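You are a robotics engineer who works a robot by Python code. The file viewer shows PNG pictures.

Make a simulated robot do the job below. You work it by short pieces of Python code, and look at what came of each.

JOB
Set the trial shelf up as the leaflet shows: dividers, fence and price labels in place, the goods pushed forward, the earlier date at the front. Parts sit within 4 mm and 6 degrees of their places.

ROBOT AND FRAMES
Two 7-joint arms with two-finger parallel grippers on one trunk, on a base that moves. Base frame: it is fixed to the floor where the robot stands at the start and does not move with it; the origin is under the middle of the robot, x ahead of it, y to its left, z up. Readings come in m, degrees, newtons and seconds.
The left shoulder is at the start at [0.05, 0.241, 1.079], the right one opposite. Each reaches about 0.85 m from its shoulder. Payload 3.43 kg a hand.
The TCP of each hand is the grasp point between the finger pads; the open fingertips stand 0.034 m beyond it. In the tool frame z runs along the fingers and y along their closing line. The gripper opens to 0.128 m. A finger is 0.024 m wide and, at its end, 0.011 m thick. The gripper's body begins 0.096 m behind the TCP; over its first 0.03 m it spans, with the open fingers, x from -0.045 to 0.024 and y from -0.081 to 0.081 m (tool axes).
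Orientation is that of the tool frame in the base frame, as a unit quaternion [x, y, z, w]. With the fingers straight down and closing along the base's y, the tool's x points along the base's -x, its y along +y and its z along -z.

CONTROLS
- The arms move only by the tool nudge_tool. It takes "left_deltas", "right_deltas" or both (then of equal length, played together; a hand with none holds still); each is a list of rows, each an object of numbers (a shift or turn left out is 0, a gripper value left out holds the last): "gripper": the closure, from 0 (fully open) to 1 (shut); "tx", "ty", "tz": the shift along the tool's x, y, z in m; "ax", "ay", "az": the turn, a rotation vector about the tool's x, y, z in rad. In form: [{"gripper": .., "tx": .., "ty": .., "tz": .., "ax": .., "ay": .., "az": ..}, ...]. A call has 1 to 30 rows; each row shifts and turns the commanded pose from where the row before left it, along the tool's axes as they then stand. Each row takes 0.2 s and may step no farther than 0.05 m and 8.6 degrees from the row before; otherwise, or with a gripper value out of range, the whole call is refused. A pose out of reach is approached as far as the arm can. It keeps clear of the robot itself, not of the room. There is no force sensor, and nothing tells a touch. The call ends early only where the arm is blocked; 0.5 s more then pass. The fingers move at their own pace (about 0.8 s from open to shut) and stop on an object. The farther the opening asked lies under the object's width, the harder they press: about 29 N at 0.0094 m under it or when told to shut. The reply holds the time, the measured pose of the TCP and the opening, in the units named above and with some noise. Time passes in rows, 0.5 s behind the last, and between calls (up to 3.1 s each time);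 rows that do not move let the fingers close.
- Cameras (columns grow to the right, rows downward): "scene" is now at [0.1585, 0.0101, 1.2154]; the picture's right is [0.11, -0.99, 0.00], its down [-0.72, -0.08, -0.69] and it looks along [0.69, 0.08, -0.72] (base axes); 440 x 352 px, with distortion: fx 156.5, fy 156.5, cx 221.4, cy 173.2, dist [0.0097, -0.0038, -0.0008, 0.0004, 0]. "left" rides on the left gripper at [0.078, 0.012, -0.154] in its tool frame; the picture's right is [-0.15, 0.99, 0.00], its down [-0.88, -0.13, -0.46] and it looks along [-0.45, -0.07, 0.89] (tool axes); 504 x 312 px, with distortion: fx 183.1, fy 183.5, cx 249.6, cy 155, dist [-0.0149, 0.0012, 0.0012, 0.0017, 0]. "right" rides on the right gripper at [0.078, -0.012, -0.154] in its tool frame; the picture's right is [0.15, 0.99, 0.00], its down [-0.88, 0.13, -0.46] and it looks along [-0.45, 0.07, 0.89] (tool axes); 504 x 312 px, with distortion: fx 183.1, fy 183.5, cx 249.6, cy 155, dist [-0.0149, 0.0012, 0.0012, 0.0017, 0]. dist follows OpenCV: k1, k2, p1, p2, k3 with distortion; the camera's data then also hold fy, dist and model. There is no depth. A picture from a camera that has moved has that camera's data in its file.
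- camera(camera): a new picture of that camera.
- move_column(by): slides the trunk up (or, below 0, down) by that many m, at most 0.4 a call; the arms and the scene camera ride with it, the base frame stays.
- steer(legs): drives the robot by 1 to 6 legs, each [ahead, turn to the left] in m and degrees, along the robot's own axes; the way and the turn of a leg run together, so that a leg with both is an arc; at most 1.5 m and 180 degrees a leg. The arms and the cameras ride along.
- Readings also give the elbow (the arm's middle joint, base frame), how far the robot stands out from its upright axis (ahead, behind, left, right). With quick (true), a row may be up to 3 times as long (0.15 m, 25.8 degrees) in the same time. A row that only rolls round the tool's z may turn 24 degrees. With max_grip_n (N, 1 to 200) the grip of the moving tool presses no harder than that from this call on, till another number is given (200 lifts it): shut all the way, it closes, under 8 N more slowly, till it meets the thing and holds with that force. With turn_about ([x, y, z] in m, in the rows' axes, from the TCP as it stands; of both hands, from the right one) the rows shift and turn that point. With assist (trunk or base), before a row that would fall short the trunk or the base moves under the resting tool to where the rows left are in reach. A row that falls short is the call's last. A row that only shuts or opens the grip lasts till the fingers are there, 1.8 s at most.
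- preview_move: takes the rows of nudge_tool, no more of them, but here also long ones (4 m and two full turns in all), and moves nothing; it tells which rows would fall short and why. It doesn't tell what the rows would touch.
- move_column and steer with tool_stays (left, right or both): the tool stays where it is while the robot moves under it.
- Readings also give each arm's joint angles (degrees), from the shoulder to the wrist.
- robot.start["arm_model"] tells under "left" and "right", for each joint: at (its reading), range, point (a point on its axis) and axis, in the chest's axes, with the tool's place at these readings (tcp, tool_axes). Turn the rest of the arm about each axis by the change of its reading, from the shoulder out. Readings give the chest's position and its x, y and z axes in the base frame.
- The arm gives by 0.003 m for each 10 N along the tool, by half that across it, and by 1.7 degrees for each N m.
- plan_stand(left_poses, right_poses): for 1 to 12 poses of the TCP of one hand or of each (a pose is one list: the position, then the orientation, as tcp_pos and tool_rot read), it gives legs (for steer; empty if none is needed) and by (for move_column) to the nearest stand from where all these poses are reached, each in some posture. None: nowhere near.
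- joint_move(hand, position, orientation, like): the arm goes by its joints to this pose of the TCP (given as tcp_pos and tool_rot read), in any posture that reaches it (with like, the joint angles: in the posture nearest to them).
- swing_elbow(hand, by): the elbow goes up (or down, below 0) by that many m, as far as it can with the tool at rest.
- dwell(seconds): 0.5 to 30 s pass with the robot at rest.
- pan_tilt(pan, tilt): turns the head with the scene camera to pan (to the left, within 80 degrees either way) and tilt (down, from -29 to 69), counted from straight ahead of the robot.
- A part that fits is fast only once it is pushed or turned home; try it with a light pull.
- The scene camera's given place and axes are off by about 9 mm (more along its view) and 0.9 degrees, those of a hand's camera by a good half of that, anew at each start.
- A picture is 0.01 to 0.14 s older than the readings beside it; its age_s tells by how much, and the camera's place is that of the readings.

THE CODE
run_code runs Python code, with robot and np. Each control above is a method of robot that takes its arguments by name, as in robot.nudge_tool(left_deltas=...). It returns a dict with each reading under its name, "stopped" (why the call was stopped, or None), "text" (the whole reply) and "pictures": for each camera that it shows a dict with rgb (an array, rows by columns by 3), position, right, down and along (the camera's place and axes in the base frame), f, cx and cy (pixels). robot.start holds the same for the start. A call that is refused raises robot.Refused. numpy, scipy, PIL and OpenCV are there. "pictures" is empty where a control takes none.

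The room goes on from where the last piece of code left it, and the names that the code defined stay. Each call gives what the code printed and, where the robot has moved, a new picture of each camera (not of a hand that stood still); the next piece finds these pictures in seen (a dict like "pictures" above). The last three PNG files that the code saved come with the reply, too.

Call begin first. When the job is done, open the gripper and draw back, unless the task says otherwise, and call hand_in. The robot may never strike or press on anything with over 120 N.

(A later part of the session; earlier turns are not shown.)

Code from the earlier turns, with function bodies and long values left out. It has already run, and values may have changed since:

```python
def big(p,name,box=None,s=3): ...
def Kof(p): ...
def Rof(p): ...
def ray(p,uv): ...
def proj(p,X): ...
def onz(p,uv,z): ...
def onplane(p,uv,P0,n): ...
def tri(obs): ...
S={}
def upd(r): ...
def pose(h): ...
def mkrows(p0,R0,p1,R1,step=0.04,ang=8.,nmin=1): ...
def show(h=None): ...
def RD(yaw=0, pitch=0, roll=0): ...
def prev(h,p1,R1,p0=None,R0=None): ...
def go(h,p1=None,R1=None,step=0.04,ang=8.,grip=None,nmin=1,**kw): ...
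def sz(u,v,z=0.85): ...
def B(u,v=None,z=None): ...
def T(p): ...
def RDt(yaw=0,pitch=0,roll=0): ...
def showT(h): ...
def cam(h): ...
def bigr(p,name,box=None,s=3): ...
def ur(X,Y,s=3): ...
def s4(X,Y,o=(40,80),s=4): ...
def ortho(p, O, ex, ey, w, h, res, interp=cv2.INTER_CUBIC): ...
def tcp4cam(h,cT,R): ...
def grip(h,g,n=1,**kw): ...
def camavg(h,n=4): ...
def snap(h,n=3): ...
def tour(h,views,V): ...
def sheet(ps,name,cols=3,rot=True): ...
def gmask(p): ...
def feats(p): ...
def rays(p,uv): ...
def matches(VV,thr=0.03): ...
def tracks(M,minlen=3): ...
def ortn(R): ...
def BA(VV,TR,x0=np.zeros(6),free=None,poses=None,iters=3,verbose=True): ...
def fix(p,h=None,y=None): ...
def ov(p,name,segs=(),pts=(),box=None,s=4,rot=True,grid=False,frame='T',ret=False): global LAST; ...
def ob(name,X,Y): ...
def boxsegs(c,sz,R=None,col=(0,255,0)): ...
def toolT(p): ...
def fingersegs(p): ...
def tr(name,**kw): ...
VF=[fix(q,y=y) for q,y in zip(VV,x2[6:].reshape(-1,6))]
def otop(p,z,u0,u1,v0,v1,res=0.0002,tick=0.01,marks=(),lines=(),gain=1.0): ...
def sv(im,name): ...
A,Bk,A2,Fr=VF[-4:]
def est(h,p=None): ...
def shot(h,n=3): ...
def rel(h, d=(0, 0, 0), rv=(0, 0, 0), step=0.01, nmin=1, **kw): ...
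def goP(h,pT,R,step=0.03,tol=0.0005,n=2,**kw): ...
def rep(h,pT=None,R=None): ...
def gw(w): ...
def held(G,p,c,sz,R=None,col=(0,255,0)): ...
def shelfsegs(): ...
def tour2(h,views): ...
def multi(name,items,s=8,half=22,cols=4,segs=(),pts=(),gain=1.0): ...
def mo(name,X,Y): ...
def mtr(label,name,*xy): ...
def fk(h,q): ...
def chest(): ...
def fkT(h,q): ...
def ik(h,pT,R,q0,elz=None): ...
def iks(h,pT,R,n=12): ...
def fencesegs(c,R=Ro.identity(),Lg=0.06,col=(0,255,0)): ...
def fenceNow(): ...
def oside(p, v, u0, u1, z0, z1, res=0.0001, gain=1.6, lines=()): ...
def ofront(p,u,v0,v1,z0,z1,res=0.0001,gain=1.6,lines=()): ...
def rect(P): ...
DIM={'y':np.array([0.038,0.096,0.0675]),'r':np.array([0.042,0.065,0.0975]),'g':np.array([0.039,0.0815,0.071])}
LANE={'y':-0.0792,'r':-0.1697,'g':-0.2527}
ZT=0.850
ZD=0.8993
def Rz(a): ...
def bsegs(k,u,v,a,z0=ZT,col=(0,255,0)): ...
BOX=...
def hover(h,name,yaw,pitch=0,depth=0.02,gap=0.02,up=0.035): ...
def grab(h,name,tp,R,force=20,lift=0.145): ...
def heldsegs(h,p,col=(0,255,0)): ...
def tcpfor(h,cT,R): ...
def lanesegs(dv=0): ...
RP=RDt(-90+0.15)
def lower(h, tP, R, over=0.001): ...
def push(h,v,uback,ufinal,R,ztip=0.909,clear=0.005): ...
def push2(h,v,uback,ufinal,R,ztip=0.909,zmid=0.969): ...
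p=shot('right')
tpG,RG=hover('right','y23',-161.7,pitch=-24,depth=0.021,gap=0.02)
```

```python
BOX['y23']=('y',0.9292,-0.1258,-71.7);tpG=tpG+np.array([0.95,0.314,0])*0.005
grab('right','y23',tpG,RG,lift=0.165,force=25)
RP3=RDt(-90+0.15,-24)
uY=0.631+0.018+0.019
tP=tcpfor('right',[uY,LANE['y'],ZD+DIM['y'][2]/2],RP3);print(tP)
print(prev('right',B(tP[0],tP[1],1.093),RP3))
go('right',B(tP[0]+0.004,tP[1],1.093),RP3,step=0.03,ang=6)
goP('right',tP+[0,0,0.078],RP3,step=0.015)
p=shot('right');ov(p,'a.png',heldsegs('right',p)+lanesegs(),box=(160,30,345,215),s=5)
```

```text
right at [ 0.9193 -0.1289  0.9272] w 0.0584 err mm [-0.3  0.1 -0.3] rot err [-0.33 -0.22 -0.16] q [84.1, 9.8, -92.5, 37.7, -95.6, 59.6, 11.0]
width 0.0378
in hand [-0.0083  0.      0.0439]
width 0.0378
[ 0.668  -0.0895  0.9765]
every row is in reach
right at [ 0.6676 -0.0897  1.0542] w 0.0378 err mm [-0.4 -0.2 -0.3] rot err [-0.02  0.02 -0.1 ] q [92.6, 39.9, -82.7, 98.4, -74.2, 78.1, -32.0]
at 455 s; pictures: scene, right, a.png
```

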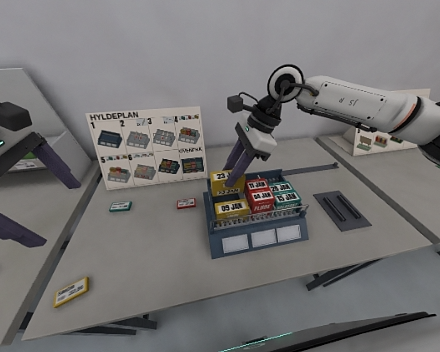

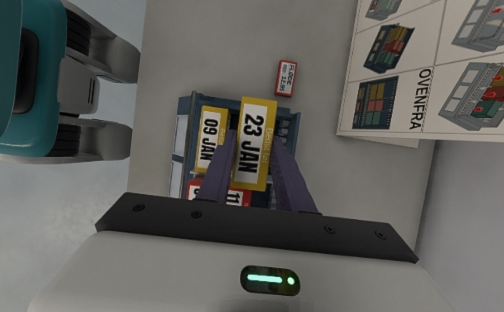

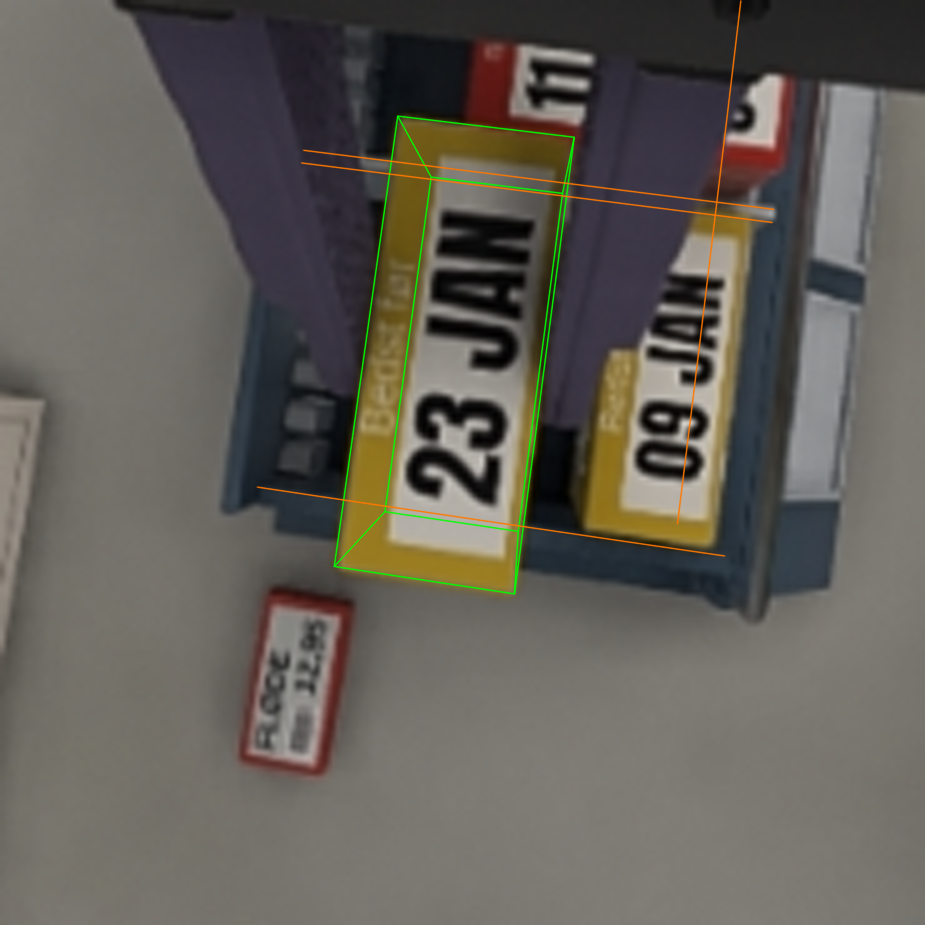

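```python
if lower('right',tP,RP3):
    pa=shot('right')
    print(grip('right',gw(0.0378+0.006),2))
    rel('right',[0,0,0.05],step=0.008)
    grip('right',0)
    go('right',B(0.63,LANE['y'],1.05),RP,ang=5)
    p=shot('right');sv(otop(p,ZD+DIM['y'][2],0.56,0.74,-0.15,0.0,gain=1.3),'a.png')
    ov(pa,'b.png',heldsegs('right',pa)+lanesegs(),box=(160,30,345,215),s=4)
```

```text
dz 0.052 err [0.7 1.2 1.3]
dz 0.04 err [0.3 0.1 0. ]
dz 0.02 err [ 1.3  0.9 -0.4]
dz 0.004 err [ 0.1 -0.1  0.1]
dz -0.001 err [ 0.3 -0.3  2.7]
0.0434
at 466 s; pictures: scene, right, a.png, b.png
```

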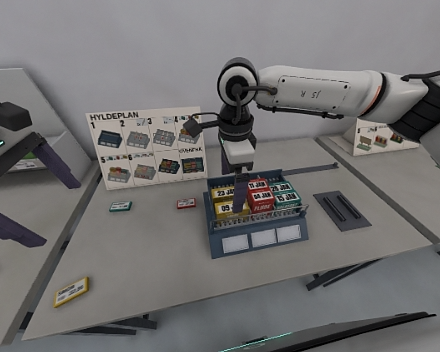

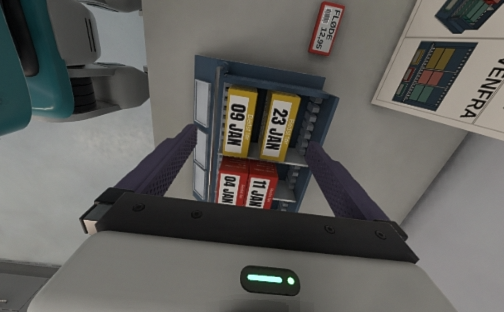

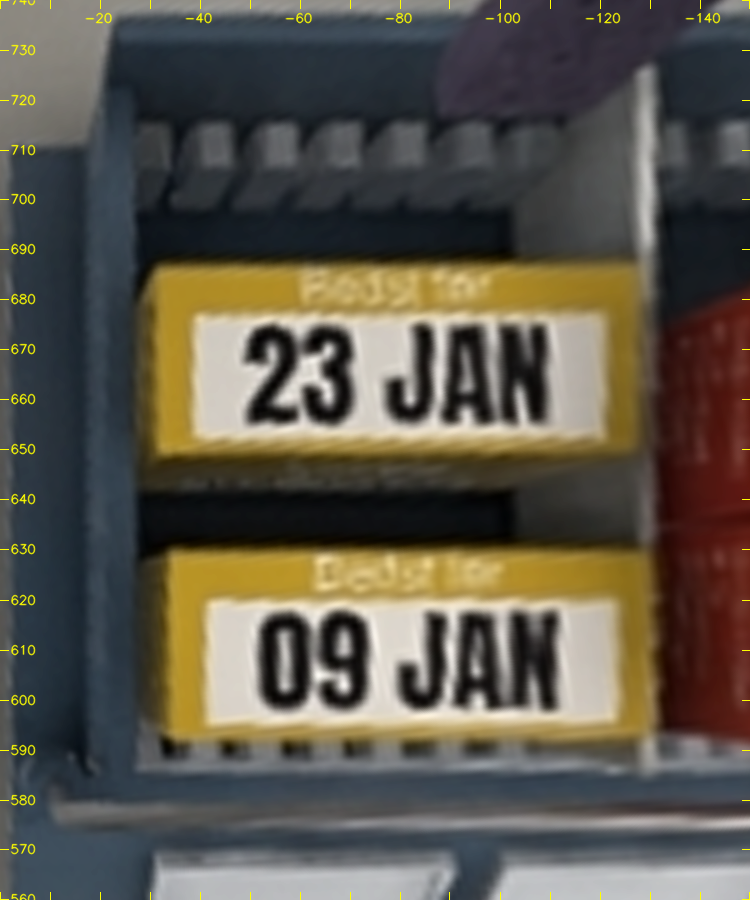

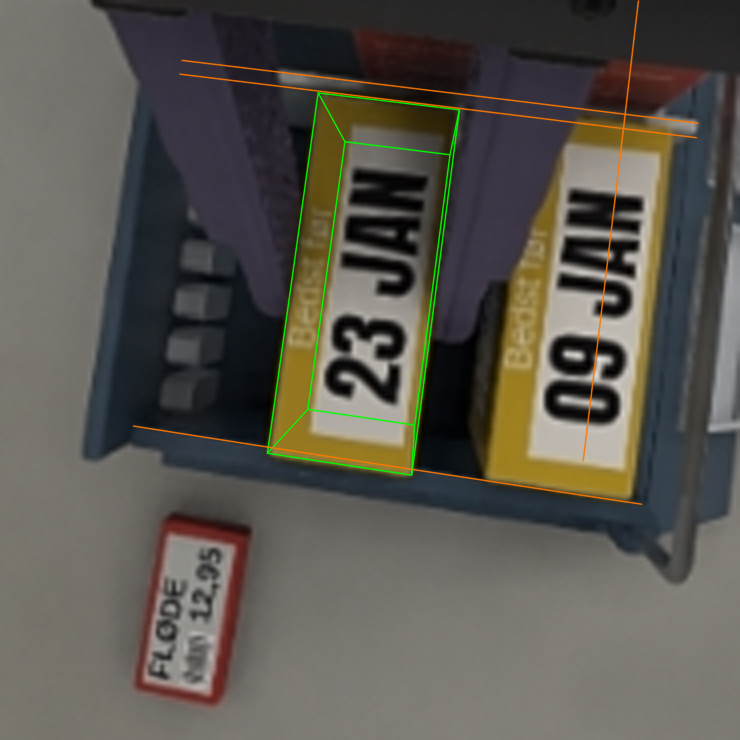

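```python
pp=push('right',LANE['y']-0.0005,0.6872,0.6688,RP)
go('right',B(0.64,-0.10,1.07),RP)
Q=tour2('right',[(0.71,-0.13,1.06,0,0,0),(0.71,-0.21,1.06,0,0,0),(0.56,-0.13,1.06,-180,0,0)])
sv(np.vstack([otop(q,0.9668,0.57,0.69,-0.32,0.0,res=0.00025,gain=1.3) for q in (Q[0],Q[2])]),'a.png')
```

```text
right at [ 0.6287 -0.0798  1.0522] w 0.1281 err mm [ 0.6 -0.1  1.3] rot err [-0.02 -0.04 -0.3 ] q [100.5, 26.0, -88.9, 100.2, -79.6, 93.9, -15.7]
down [ 0.4 -1.2 -1.2]
down [0.3 0.2 1.3]
down [-0.8 -0.  -1.5]
finger at 0.673026461308585
finger at 0.6681879973832952
at 487 s; pictures: scene, right, a.png
```

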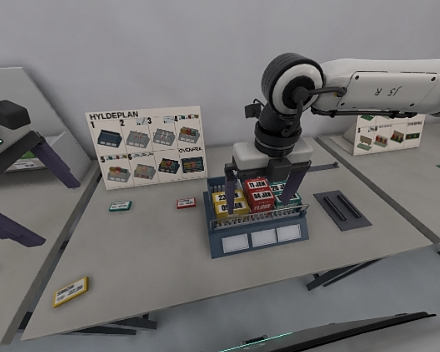

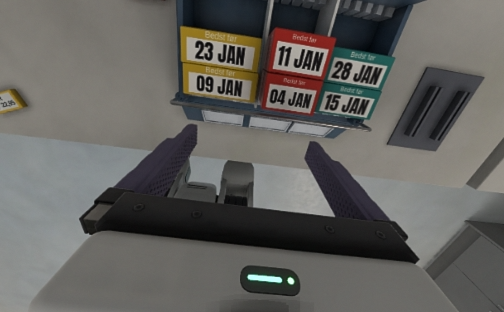

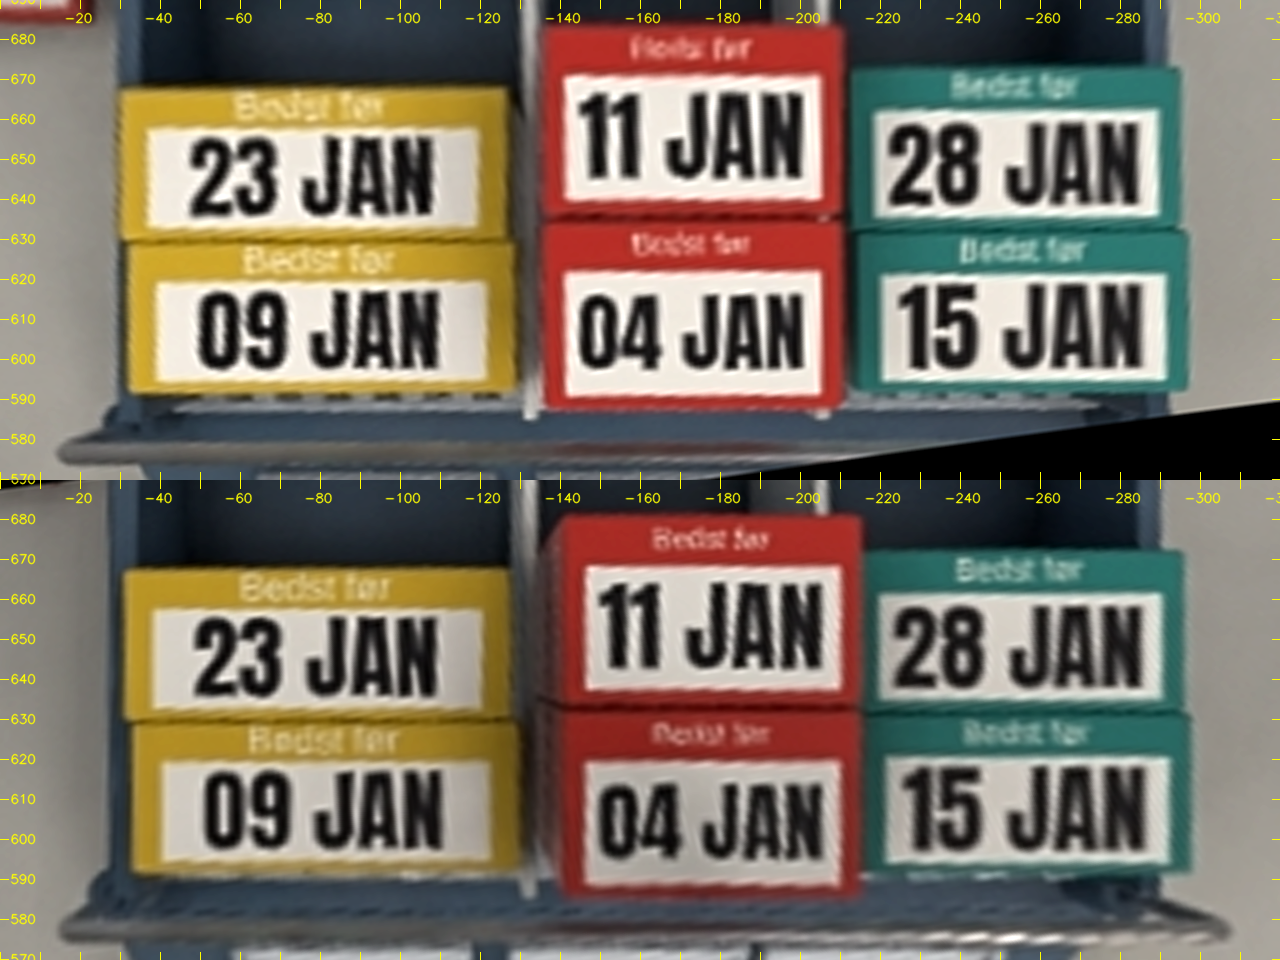

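```python
multi('a.png',[(q,[0.54,-0.25,0.88]) for q in (VF[0],Fr,A,VF[13],VF[14],VF[5])],s=6,half=42,cols=3,gain=1.4)
multi('b.png',[(q,[0.722,0.06,0.855]) for q in (VF[1],VF[4],VF[5],Bk,pa,Fr)],s=8,half=32,cols=3,gain=1.4)
```

```text
at 487 s; pictures: a.png, b.png
```

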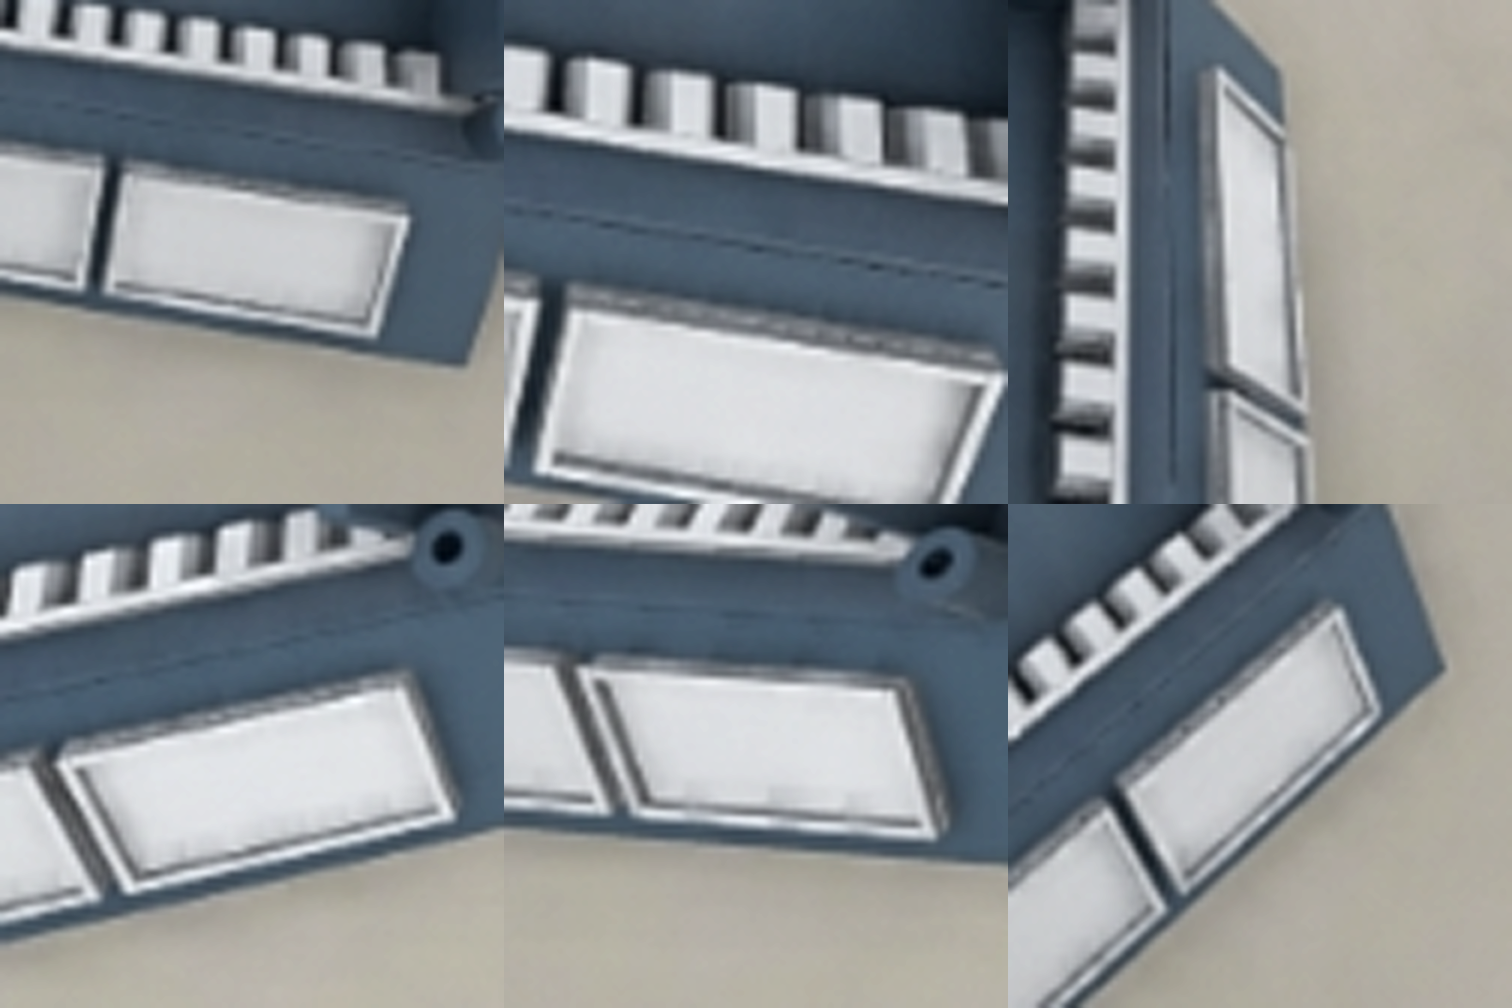

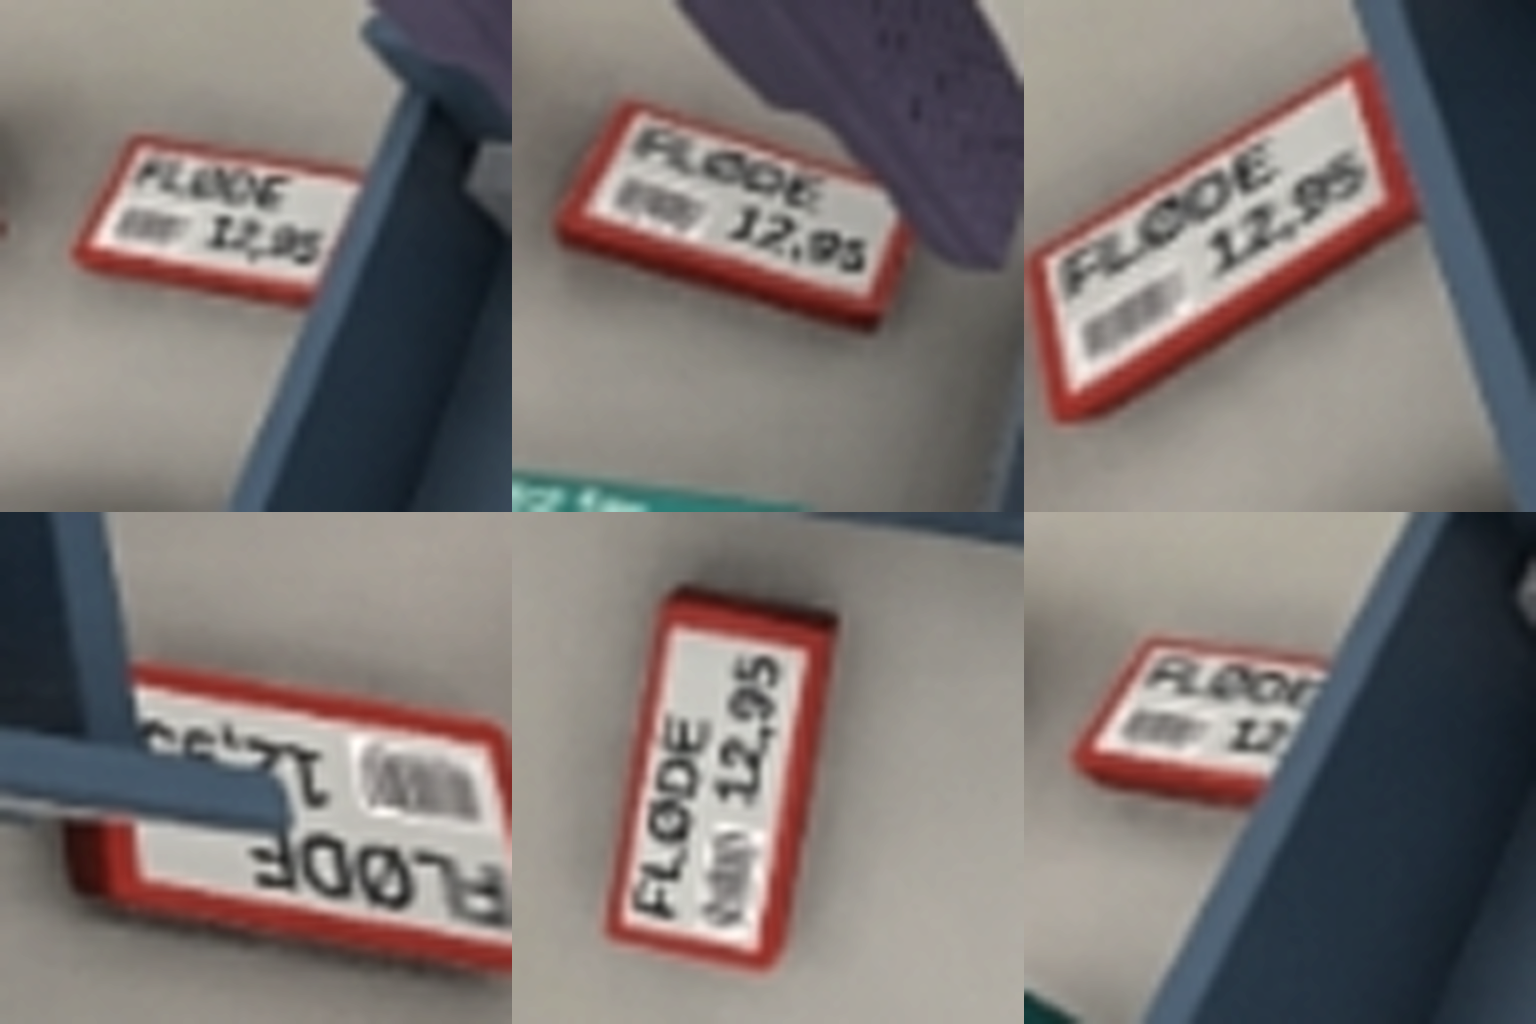

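```python
hTR=mtr('h3 TR out','a.png',(410,214),(1007,375),(1216,66),(409,681),(903,688),(1340,611))
hBR=mtr('h3 BR out','a.png',(377,338),(1286,131),(456,816),(939,838),(1382,712))
hBL=mtr('h3 BL out','a.png',(104,291),(535,471),(1306,412),(124,894),(630,811),(1180,896))
hTL=mtr('h3 TL out','a.png',(121,177),(566,307),(1223,363),(54,761),(580,667),(1118,783))
mtr('lab white TL','b.png',(141,146),(636,112),(1043,259),(621,927))
mtr('lab white BL','b.png',(95,244),(583,212),(1073,396),(491,746),(756,952))
mtr('lab white BR','b.png',(867,297),(1387,200),(810,649))
mtr('lab white TR','b.png',(1351,76),(140,875),(672,626))
mtr('lab top BL','b.png',(76,254),(559,217),(1063,419),(501,724),(769,973))
mtr('lab top TL','b.png',(134,135),(626,99),(1027,254),(605,937))
mtr('lab top TR','b.png',(1363,58),(110,893),(665,604))
mtr('lab bot TR','b.png',(72,888),(680,585))
mtr('lab bot BR','b.png',(876,334),(839,614))
```

```text
h3 TR out [ 0.5535 -0.2916  0.8931] [(-0.1, -0.4), (0.4, 0.3), (0.6, -0.1), (0.3, -0.8), (0.5, -0.7), (0.2, 1.1)]
h3 BR out [ 0.5233 -0.2918  0.8643] [(-0.2, 0.4), (0.0, -0.5), (-0.0, -0.5), (0.3, -0.2), (-0.1, 0.4)]
h3 BL out [ 0.5234 -0.2143  0.8651] [(-0.0, 0.0), (0.0, 0.3), (0.2, -0.4), (0.4, -0.1), (0.3, -0.6), (-0.3, 0.5)]
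h3 TL out [ 0.5536 -0.2138  0.8935] [(-0.4, 1.0), (-0.4, 0.6), (0.1, -0.6), (-0.1, 0.0), (0.3, -0.1), (-0.9, -1.2)]
lab white TL [0.7434 0.0944 0.8619] [(0.2, 0.0), (0.0, -0.0), (0.2, -0.4), (0.2, 0.5)]
lab white BL [0.7153 0.0944 0.8621] [(0.8, -0.2), (-0.0, -0.2), (0.5, -0.0), (0.8, -0.1), (0.2, 0.4)]
lab white BR [0.7132 0.0337 0.863 ] [(-0.1, -0.2), (0.2, -0.2), (0.3, 0.1)]
lab white TR [0.7415 0.0333 0.8632] [(0.3, -0.3), (0.0, -0.1), (0.0, 0.3)]
lab top BL [0.7122 0.0977 0.862 ] [(0.6, -0.2), (-0.2, -0.5), (1.0, -0.5), (0.2, -0.6), (0.3, 0.7)]
lab top TL [0.7465 0.0975 0.8613] [(-0.1, 0.0), (-0.0, 0.0), (0.4, -0.6), (0.2, 0.3)]
lab top TR [0.7445 0.0304 0.8609] [(-0.5, 0.0), (-0.6, -0.1), (0.2, 0.1)]
lab bot TR [0.7446 0.0297 0.8513] [(0.1, 0.1), (0.1, -0.1)]
lab bot BR [0.7097 0.0294 0.8535] [(-0.0, -0.1), (0.1, -0.1)]
at 487 s; pictures: none, as the robot has not moved
```

```python
go('right',B(0.60,-0.40,1.10),RDt(-120))
QL=tour2('left',[(0.62,0.30,1.0,90,0,0),(0.74,0.26,0.99,90,0,0),(0.72,0.08,1.02,90,0,0)])
sv(np.hstack([otop(QL[0],0.862,0.44,0.56,0.29,0.39,gain=1.3),otop(QL[1],0.862,0.69,0.81,0.24,0.34,gain=1.3),otop(QL[2],0.862,0.67,0.79,0.01,0.11,gain=1.3)]),'a.png')
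sheet(QL,'b.png')
```

```text
off by [ 0.0028 -0.0001  0.0011] 0.8142577369381172
off by [ 0.0019 -0.0014  0.0028] 0.343829005423471
at 493 s; pictures: scene, right, left, a.png, b.png
```

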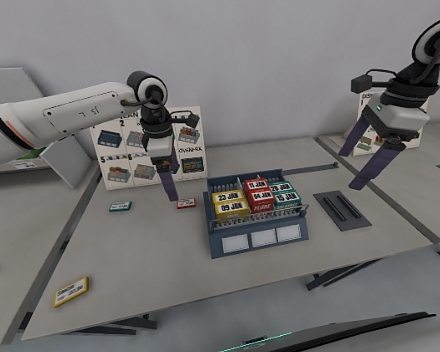

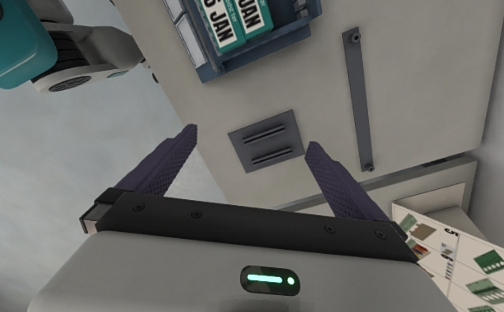

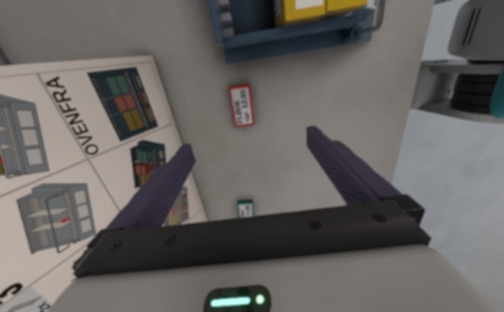

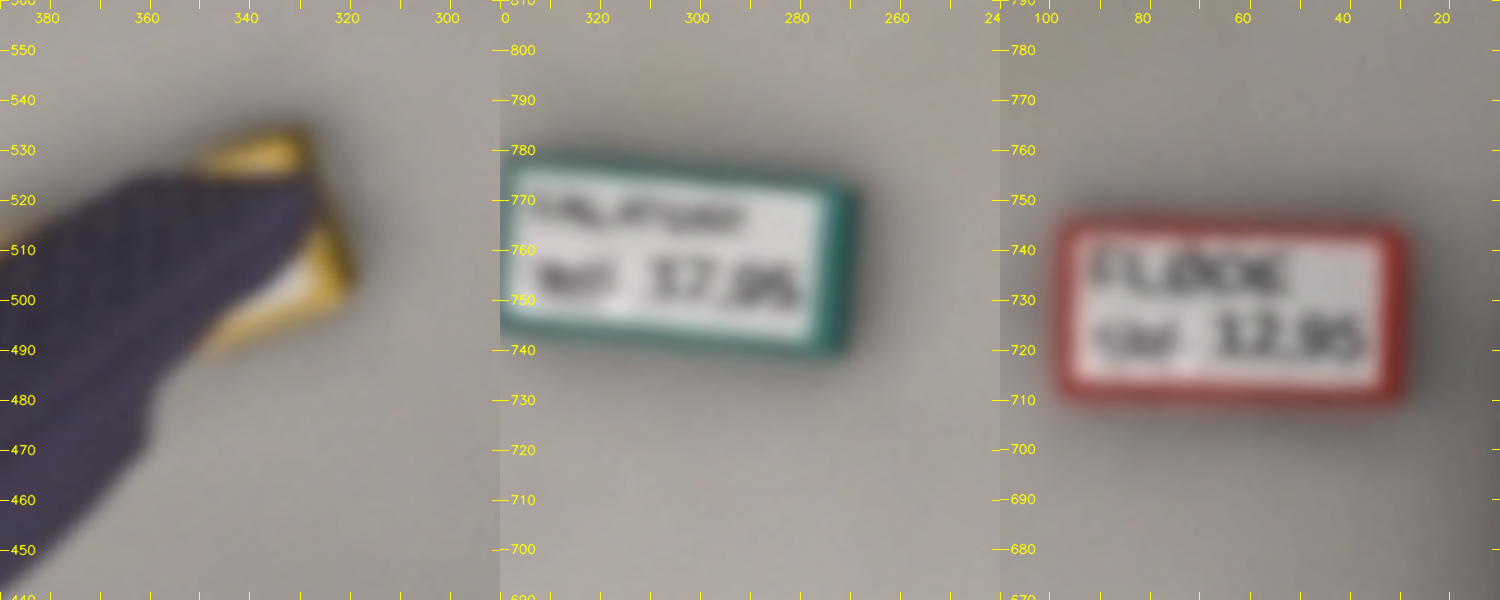

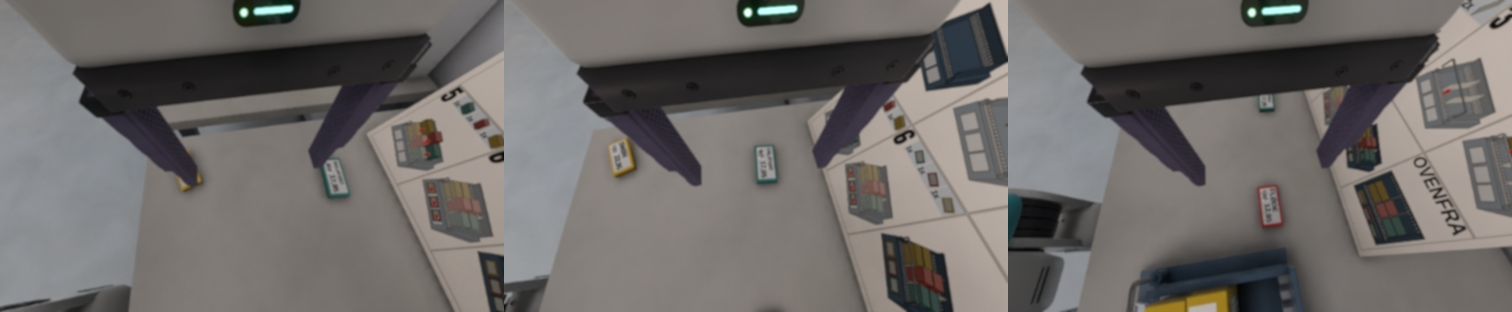

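```python
DIM['l']=np.array([0.034,0.068,0.012])
BOX.update({'lr':('l',0.728,0.0638,-1.8),'lg':('l',0.759,0.3068,-5.5),'ly':('l',0.5065,0.359,18.0)})
tpG,RG=hover('left','lr',88.2,depth=0.008,gap=0.018,up=0.025)
```

```text
every row is in reach
left at [0.7272 0.0636 0.9133] w 0.0521 err mm [-0.8 -0.2  0.3] rot err [ 0.   -0.11  0.18] q [84.9, 16.5, -93.3, 73.8, -93.5, 84.0, -33.6]
at 498 s; pictures: scene, left, a.png
```

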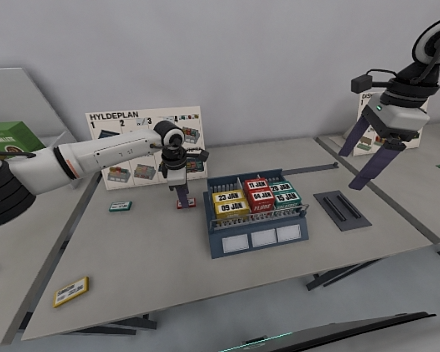

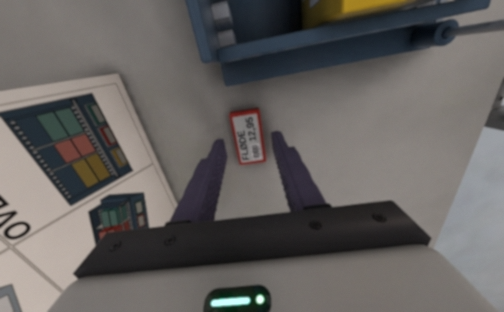

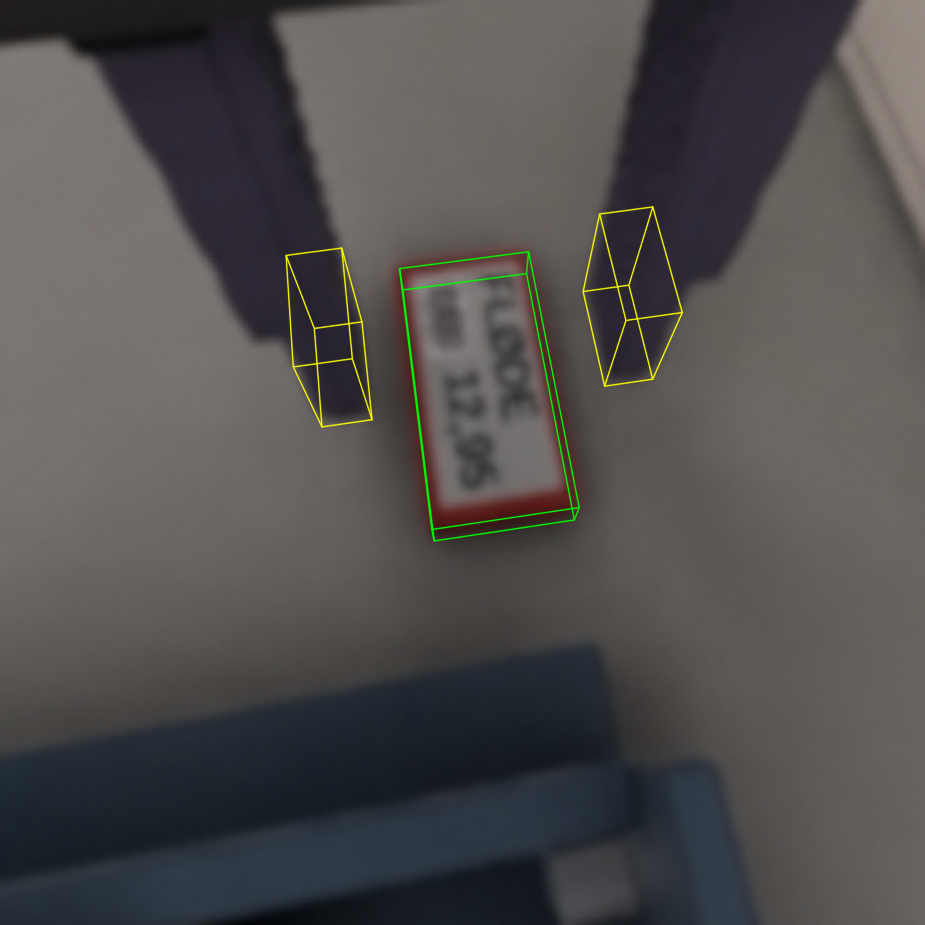

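```python
def setdown(h,u,v,yaw):
    R=RDt(yaw);tP=tcpfor(h,[u,v,ZT+0.006],R)
    go(h,B(tP+[0,0,0.06]),R,step=0.03)
    goP(h,tP+[0,0,0.008],R,step=0.015,n=1,tol=0.0008)
    tp=T(est(h)[0]);rel(h,[0,0,tP[2]-0.0008-tp[2]],step=0.002);rep(h,tP)
    grip(h,gw(0.048),2);rel(h,[0,0,0.05],step=0.015)
grab('left','lr',tpG,RG,force=12,lift=0.06)
setdown('left',0.60,0.07,90)
tpG,RG=hover('left','lg',84.5,depth=0.008,gap=0.018,up=0.025)
```

```text
left at [0.7273 0.064  0.8876] w 0.0521 err mm [-0.7  0.2 -0.4] rot err [ 0.   -0.22  0.17] q [82.5, 16.1, -94.5, 72.7, -95.1, 81.6, -34.0]
width 0.0354
in hand [-0.      0.      0.0315]
width 0.0354
left at [0.5991 0.0698 0.8955] w 0.0354 err mm [-0.9 -0.2 -0. ] rot err [ 0.12 -0.05  0.29] q [83.2, 26.9, -96.8, 106.6, -98.7, 82.4, -8.6]
left at [0.6003 0.0701 0.8873] w 0.0354 err mm [ 0.3  0.1 -0.2] q [82.4, 26.7, -97.4, 106.0, -99.6, 81.7, -8.8]
every row is in reach
left at [0.7584 0.3062 0.9139] w 0.0522 err mm [-0.6 -0.6  0.9] rot err [ 0.07 -0.08 -0.03] q [85.6, 43.4, -93.2, 72.6, -91.4, 83.1, -65.8]
at 515 s; pictures: scene, left, a.png
```

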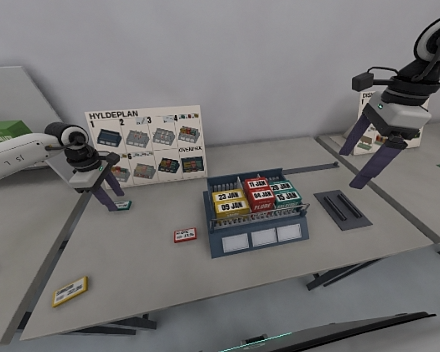

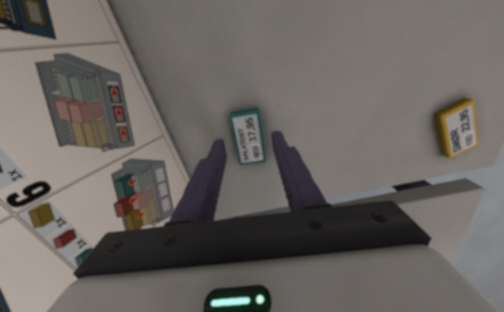

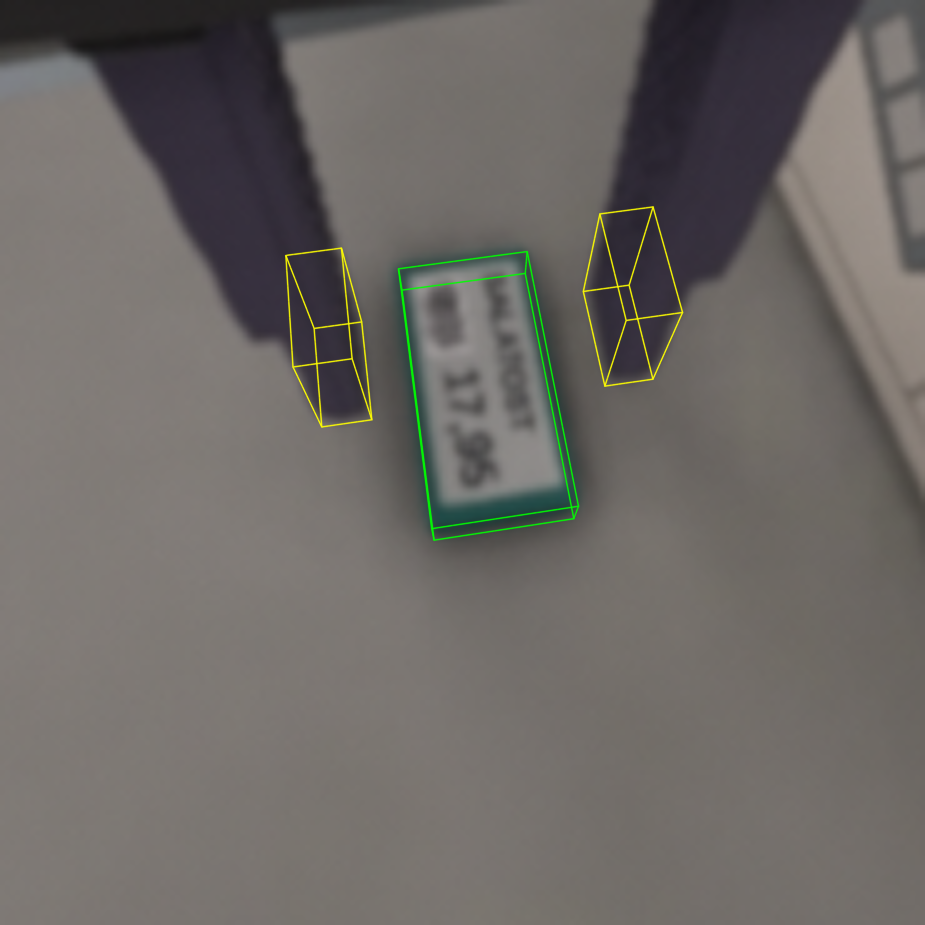

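```python
DIM['l']=np.array([0.035,0.068,0.012])
grab('left','lg',tpG,RG,force=12,lift=0.06)
setdown('left',0.538,0.07,90)
tpG,RG=hover('left','ly',108,depth=0.008,gap=0.018,up=0.025)
```

```text
left at [0.7589 0.307  0.8877] w 0.0522 err mm [-0.1  0.2 -0.3] rot err [-0.33  0.15  0.24] q [82.8, 42.7, -93.6, 70.8, -92.0, 80.3, -66.5]
width 0.0353
in hand [-0.0003  0.      0.0315]
width 0.0353
left at [0.5375 0.0695 0.896 ] w 0.0353 err mm [-0.5 -0.2  0.5] rot err [-0.09 -0.3   0.15] q [82.0, 28.6, -97.0, 119.8, -101.8, 84.1, 2.8]
left at [0.5364 0.0692 0.8885] w 0.0353 err mm [-1.6 -0.5  0.9] q [81.1, 28.4, -97.7, 119.3, -102.9, 83.6, 2.8]
every row is in reach
left at [0.507  0.3576 0.9131] w 0.0534 err mm [ 0.5 -1.4  0.1] rot err [ 0.1  -0.1  -0.04] q [82.5, 88.6, -95.3, 131.5, -98.9, 80.6, -27.9]
at 533 s; pictures: scene, left, a.png
```

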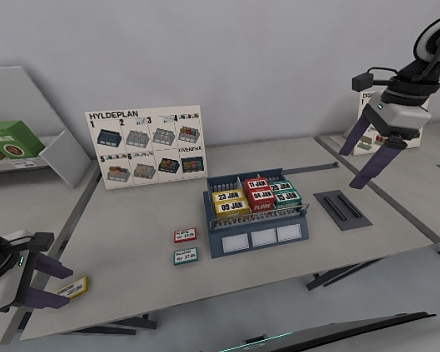

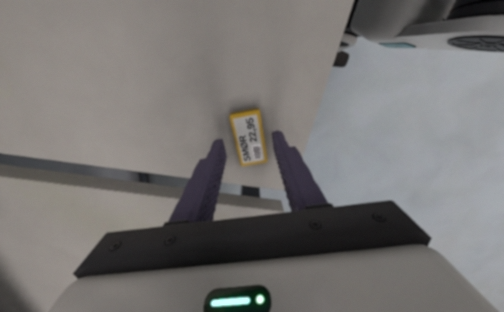

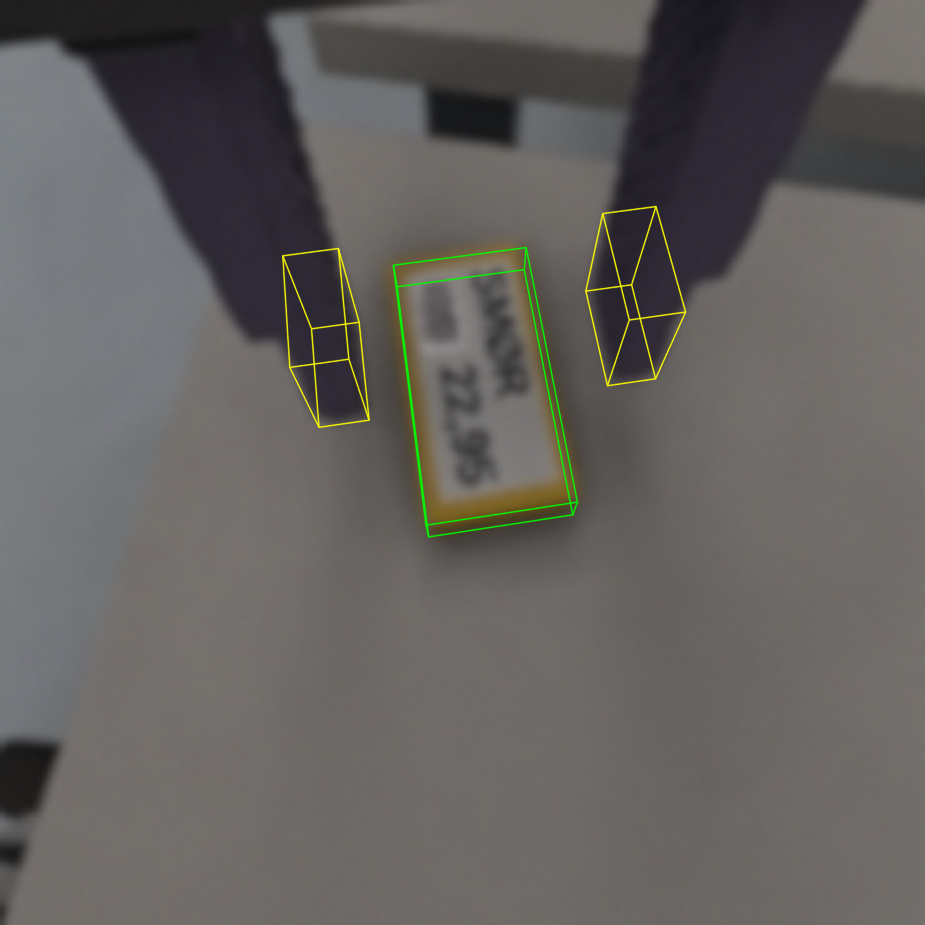

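```python
grab('left','ly',tpG,RG,force=12,lift=0.06)
print(prev('left',B(0.475,0.07,0.95),RDt(90)))
setdown('left',0.475,0.07,90)
rel('left',[0,0,0.06],step=0.03)
go('left',B(0.55,0.38,1.08),RDt(90),grip=0)
r=upd(robot.steer(legs=[[-0.12,0]]));print(r['stopped'],S['robot x, y, heading'],T(S['chest position']))
showT('right')
```

```text
left at [0.5058 0.3586 0.8873] w 0.0534 err mm [-0.7 -0.4 -0.7] rot err [ 0.15  0.04 -0.09] q [79.2, 87.6, -97.4, 130.2, -102.5, 76.6, -27.5]
width 0.0352
in hand [0.     0.     0.0313]
width 0.0352
every row is in reach
left at [0.4747 0.0693 0.8961] w 0.0352 err mm [-0.3 -0.7  0.8] rot err [-0.16  0.15  0.06] q [80.2, 27.7, -98.9, 130.4, -105.3, 85.4, 14.4]
left at [0.475  0.0695 0.8869] w 0.0352 err mm [-0.  -0.5 -0.4] q [80.6, 27.3, -101.0, 129.7, -106.1, 83.7, 14.5]
None [0.0783, 0.0166, 11.4] [ 0.077  -0.0011  1.2101]
right T [ 0.4813 -0.3996  1.1002] x [0.496 0.868 0.007] z [ 0.004  0.006 -1.   ] w 0.1281 q [107.7, 73.0, -88.2, 103.5, -80.0, 106.7, -28.5] el [ 0.227 -0.531  1.247] chestz 1.2101
at 550 s; pictures: scene, right, left
```

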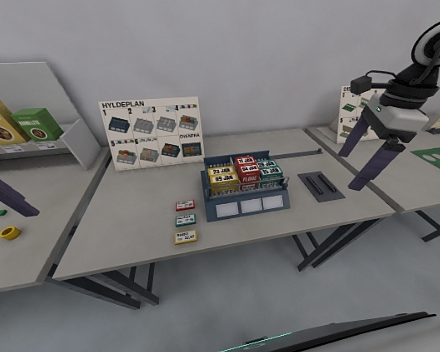

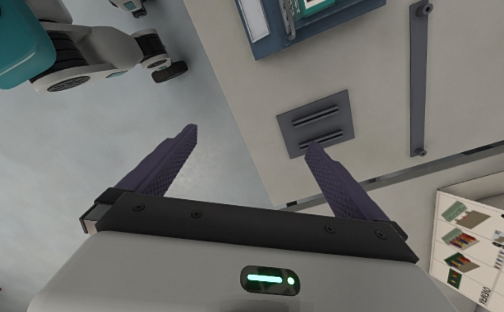

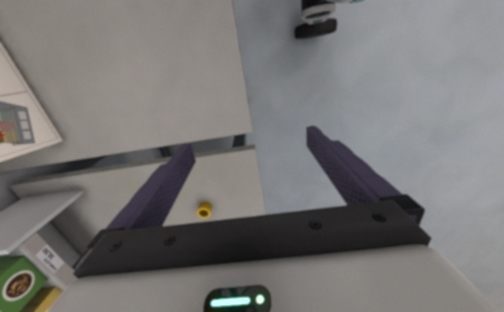

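```python
nH=np.array([-1,0,1])/2**.5;sH=np.array([1,0,1])/2**.5
HC=np.array([0.5385,0,0.879])
for yaw in (-90,-270):
  R=RDt(yaw,0,45 if yaw==-90 else -45)
  for v in (-0.2529,-0.1697,-0.0797):
    for d in (0.04,0.08):
        tp=HC+[0,v,0]+nH*d
        q0=np.array(S['right_joint angles']);q0[6]=0 if yaw==-90 else 150
        q,e,m=ik('right',tp,R,q0);print(yaw,v,d,q.round(0),round(e,2),round(m),fkT('right',q)[2].round(2))
print(prev('right',B(0.60,0.07,0.888),RDt(-90)))
```

```text
-90 -0.2529 0.04 [  48.   68.  -78.  138. -164.   70.  -10.] 2.75 0 [ 0.22 -0.52  1.13]
-90 -0.2529 0.08 [  55.   72.  -83.  144. -162.   73.   -8.] 7.89 0 [ 0.22 -0.53  1.15]
-90 -0.1697 0.04 [  74.   48. -107.  136. -164.   83.    9.] 0.02 0 [ 0.33 -0.46  1.14]
-90 -0.1697 0.08 [  80.   48. -110.  143. -161.   89.   13.] 0.02 1 [ 0.34 -0.46  1.17]
-90 -0.0797 0.04 [  93.   20. -123.  128. -150.   85.   33.] 0.01 14 [ 0.42 -0.33  1.21]
-90 -0.0797 0.08 [ 100.   16. -124.  135. -144.   87.   40.] 0.01 9 [ 0.42 -0.32  1.25]
-270 -0.2529 0.04 [  46.   68.  -76.  138. -164.   70.  169.] 2.77 0 [ 0.22 -0.52  1.12]
-270 -0.2529 0.08 [  14.   63.  -38.  144. -162.   79.  154.] 7.88 0 [ 0.18 -0.51  1.07]
-270 -0.1697 0.04 [  51.   50.  -80.  135. -164.   87.  172.] 7.35 0 [ 0.29 -0.47  1.08]
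-270 -0.1697 0.08 [  49.   50.  -77.  143. -164.   94.  172.] 4.97 0 [ 0.29 -0.47  1.07]
-270 -0.0797 0.04 [  52.   30.  -80.  127. -164.   98.  172.] 13.4 0 [ 0.35 -0.38  1.04]
-270 -0.0797 0.08 [  51.   28.  -78.  134. -164.  107.  172.] 12.24 0 [ 0.35 -0.37  1.04]
every row is in reach
at 550 s; pictures: scene
```

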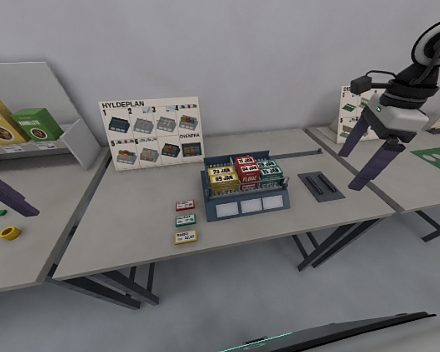

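```python
c0=list(S['chest position']);R=RDt(-90,0,45)
for back in (0,0.05,0.10):
  for dz in (-0.1,-0.2,-0.28):
    S['chest position']=(np.array(c0)+B(-back,0,dz)).tolist();out=[]
    for v in (-0.2529,-0.0797):
      for d in (0.04,0.10):
        q,e,m=ik('right',HC+[0,v,0]+nH*d,R,np.array([90,50,-90,120,-110,70,0.]));out.append((round(e,1),round(m)))
    print(back,dz,out,q.round(0),fkT('right',q)[2].round(2),end=' pick ')
    q,e,m=ik('right',np.array([0.538,0.07,0.888]),RDt(-90),np.array([90,10,-90,60,-90,90,0.]));print(round(e,1),round(m))
S['chest position']=c0
```

```text
0 -0.1 [(np.float64(4.4), 0), (np.float64(33.8), 0), (np.float64(0.0), 10), (np.float64(0.0), 3)] [ 121.   20. -112.  141. -120.   84.   35.] [ 0.38 -0.33  1.26] pick 0.0 20
0 -0.2 [(np.float64(0.0), 0), (np.float64(12.6), 0), (np.float64(0.0), 11), (np.float64(0.0), 7)] [ 131.   27.  -98.  137. -100.   85.   20.] [ 0.34 -0.37  1.2 ] pick 0.0 19
0 -0.28 [(np.float64(0.0), 7), (np.float64(0.0), 6), (np.float64(0.0), 17), (np.float64(0.0), 16)] [137.  30. -91. 128. -88.  89.   8.] [ 0.31 -0.38  1.14] pick 0.0 16
0.05 -0.1 [(np.float64(0.0), 9), (np.float64(0.6), 0), (np.float64(0.0), 19), (np.float64(0.0), 11)] [ 115.   25. -111.  133. -124.   83.   24.] [ 0.34 -0.36  1.23] pick 0.0 15
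0.05 -0.2 [(np.float64(0.0), 10), (np.float64(0.0), 5), (np.float64(0.0), 20), (np.float64(0.0), 15)] [ 126.   28. -100.  129. -105.   83.   12.] [ 0.3  -0.37  1.17] pick 0.0 13
0.05 -0.28 [(np.float64(0.0), 16), (np.float64(0.0), 14), (np.float64(0.0), 25), (np.float64(0.0), 23)] [133.  30. -94. 121. -94.  87.   1.] [ 0.28 -0.38  1.12] pick 0.0 9
0.1 -0.1 [(np.float64(0.0), 20), (np.float64(0.0), 10), (np.float64(0.0), 28), (np.float64(0.0), 20)] [ 110.   27. -108.  124. -126.   80.   14.] [ 0.29 -0.37  1.2 ] pick 0.0 5
0.1 -0.2 [(np.float64(0.0), 21), (np.float64(0.0), 14), (np.float64(0.0), 29), (np.float64(0.0), 23)] [ 122.   29. -101.  121. -109.   81.    4.] [ 0.27 -0.38  1.16] pick 1.1 0
0.1 -0.28 [(np.float64(0.0), 26), (np.float64(0.0), 22), (np.float64(0.0), 35), (np.float64(0.0), 31)] [129.  29. -96. 113. -98.  84.  -5.] [ 0.24 -0.37  1.11] pick 12.6 0
at 550 s; pictures: none, as the robot has not moved
```

```python
t1=prev('left',B(0.52,0.36,1.30),RDt(60,20,-40));t2=prev('right',B(0.52,-0.28,1.30),RDt(-90,0,45));print(t1,t2)
if 'every' in t1 and 'every' in t2:
    go('left',B(0.52,0.36,1.30),RDt(60,20,-40));go('right',B(0.52,-0.28,1.30),RDt(-90,0,45))
    r=upd(robot.steer(legs=[[-0.05,0]]));print(r['stopped'])
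    r=upd(robot.move_column(by=-0.26));print(r['stopped'],S['stands out'],T(S['chest position']))
    r=upd(robot.pan_tilt(pan=-10,tilt=25))
showT('left');showT('right')
```

```text
every row is in reach every row is in reach
off by [ 0.0009  0.0011 -0.0032] 0.3404113117540694
None
None [0.524, 0.28, 0.602, 0.573] [0.0259 0.0004 0.9454]
left T [0.4709 0.3589 1.0418] x [-0.467 -0.815 -0.342] z [ 0.686 -0.09  -0.722] w 0.1282 q [113.1, 74.5, -59.9, 111.0, -87.3, 98.6, -89.0] el [0.169 0.532 0.993] chestz 0.9454
right T [ 0.4724 -0.2791  1.0381] x [ 0.001  1.    -0.005] z [ 0.705 -0.004 -0.709] w 0.1281 q [124.4, 62.2, -73.3, 117.7, -90.7, 98.9, -35.7] el [ 0.205 -0.51   1.043] chestz 0.9454
at 560 s; pictures: scene, right, left
```

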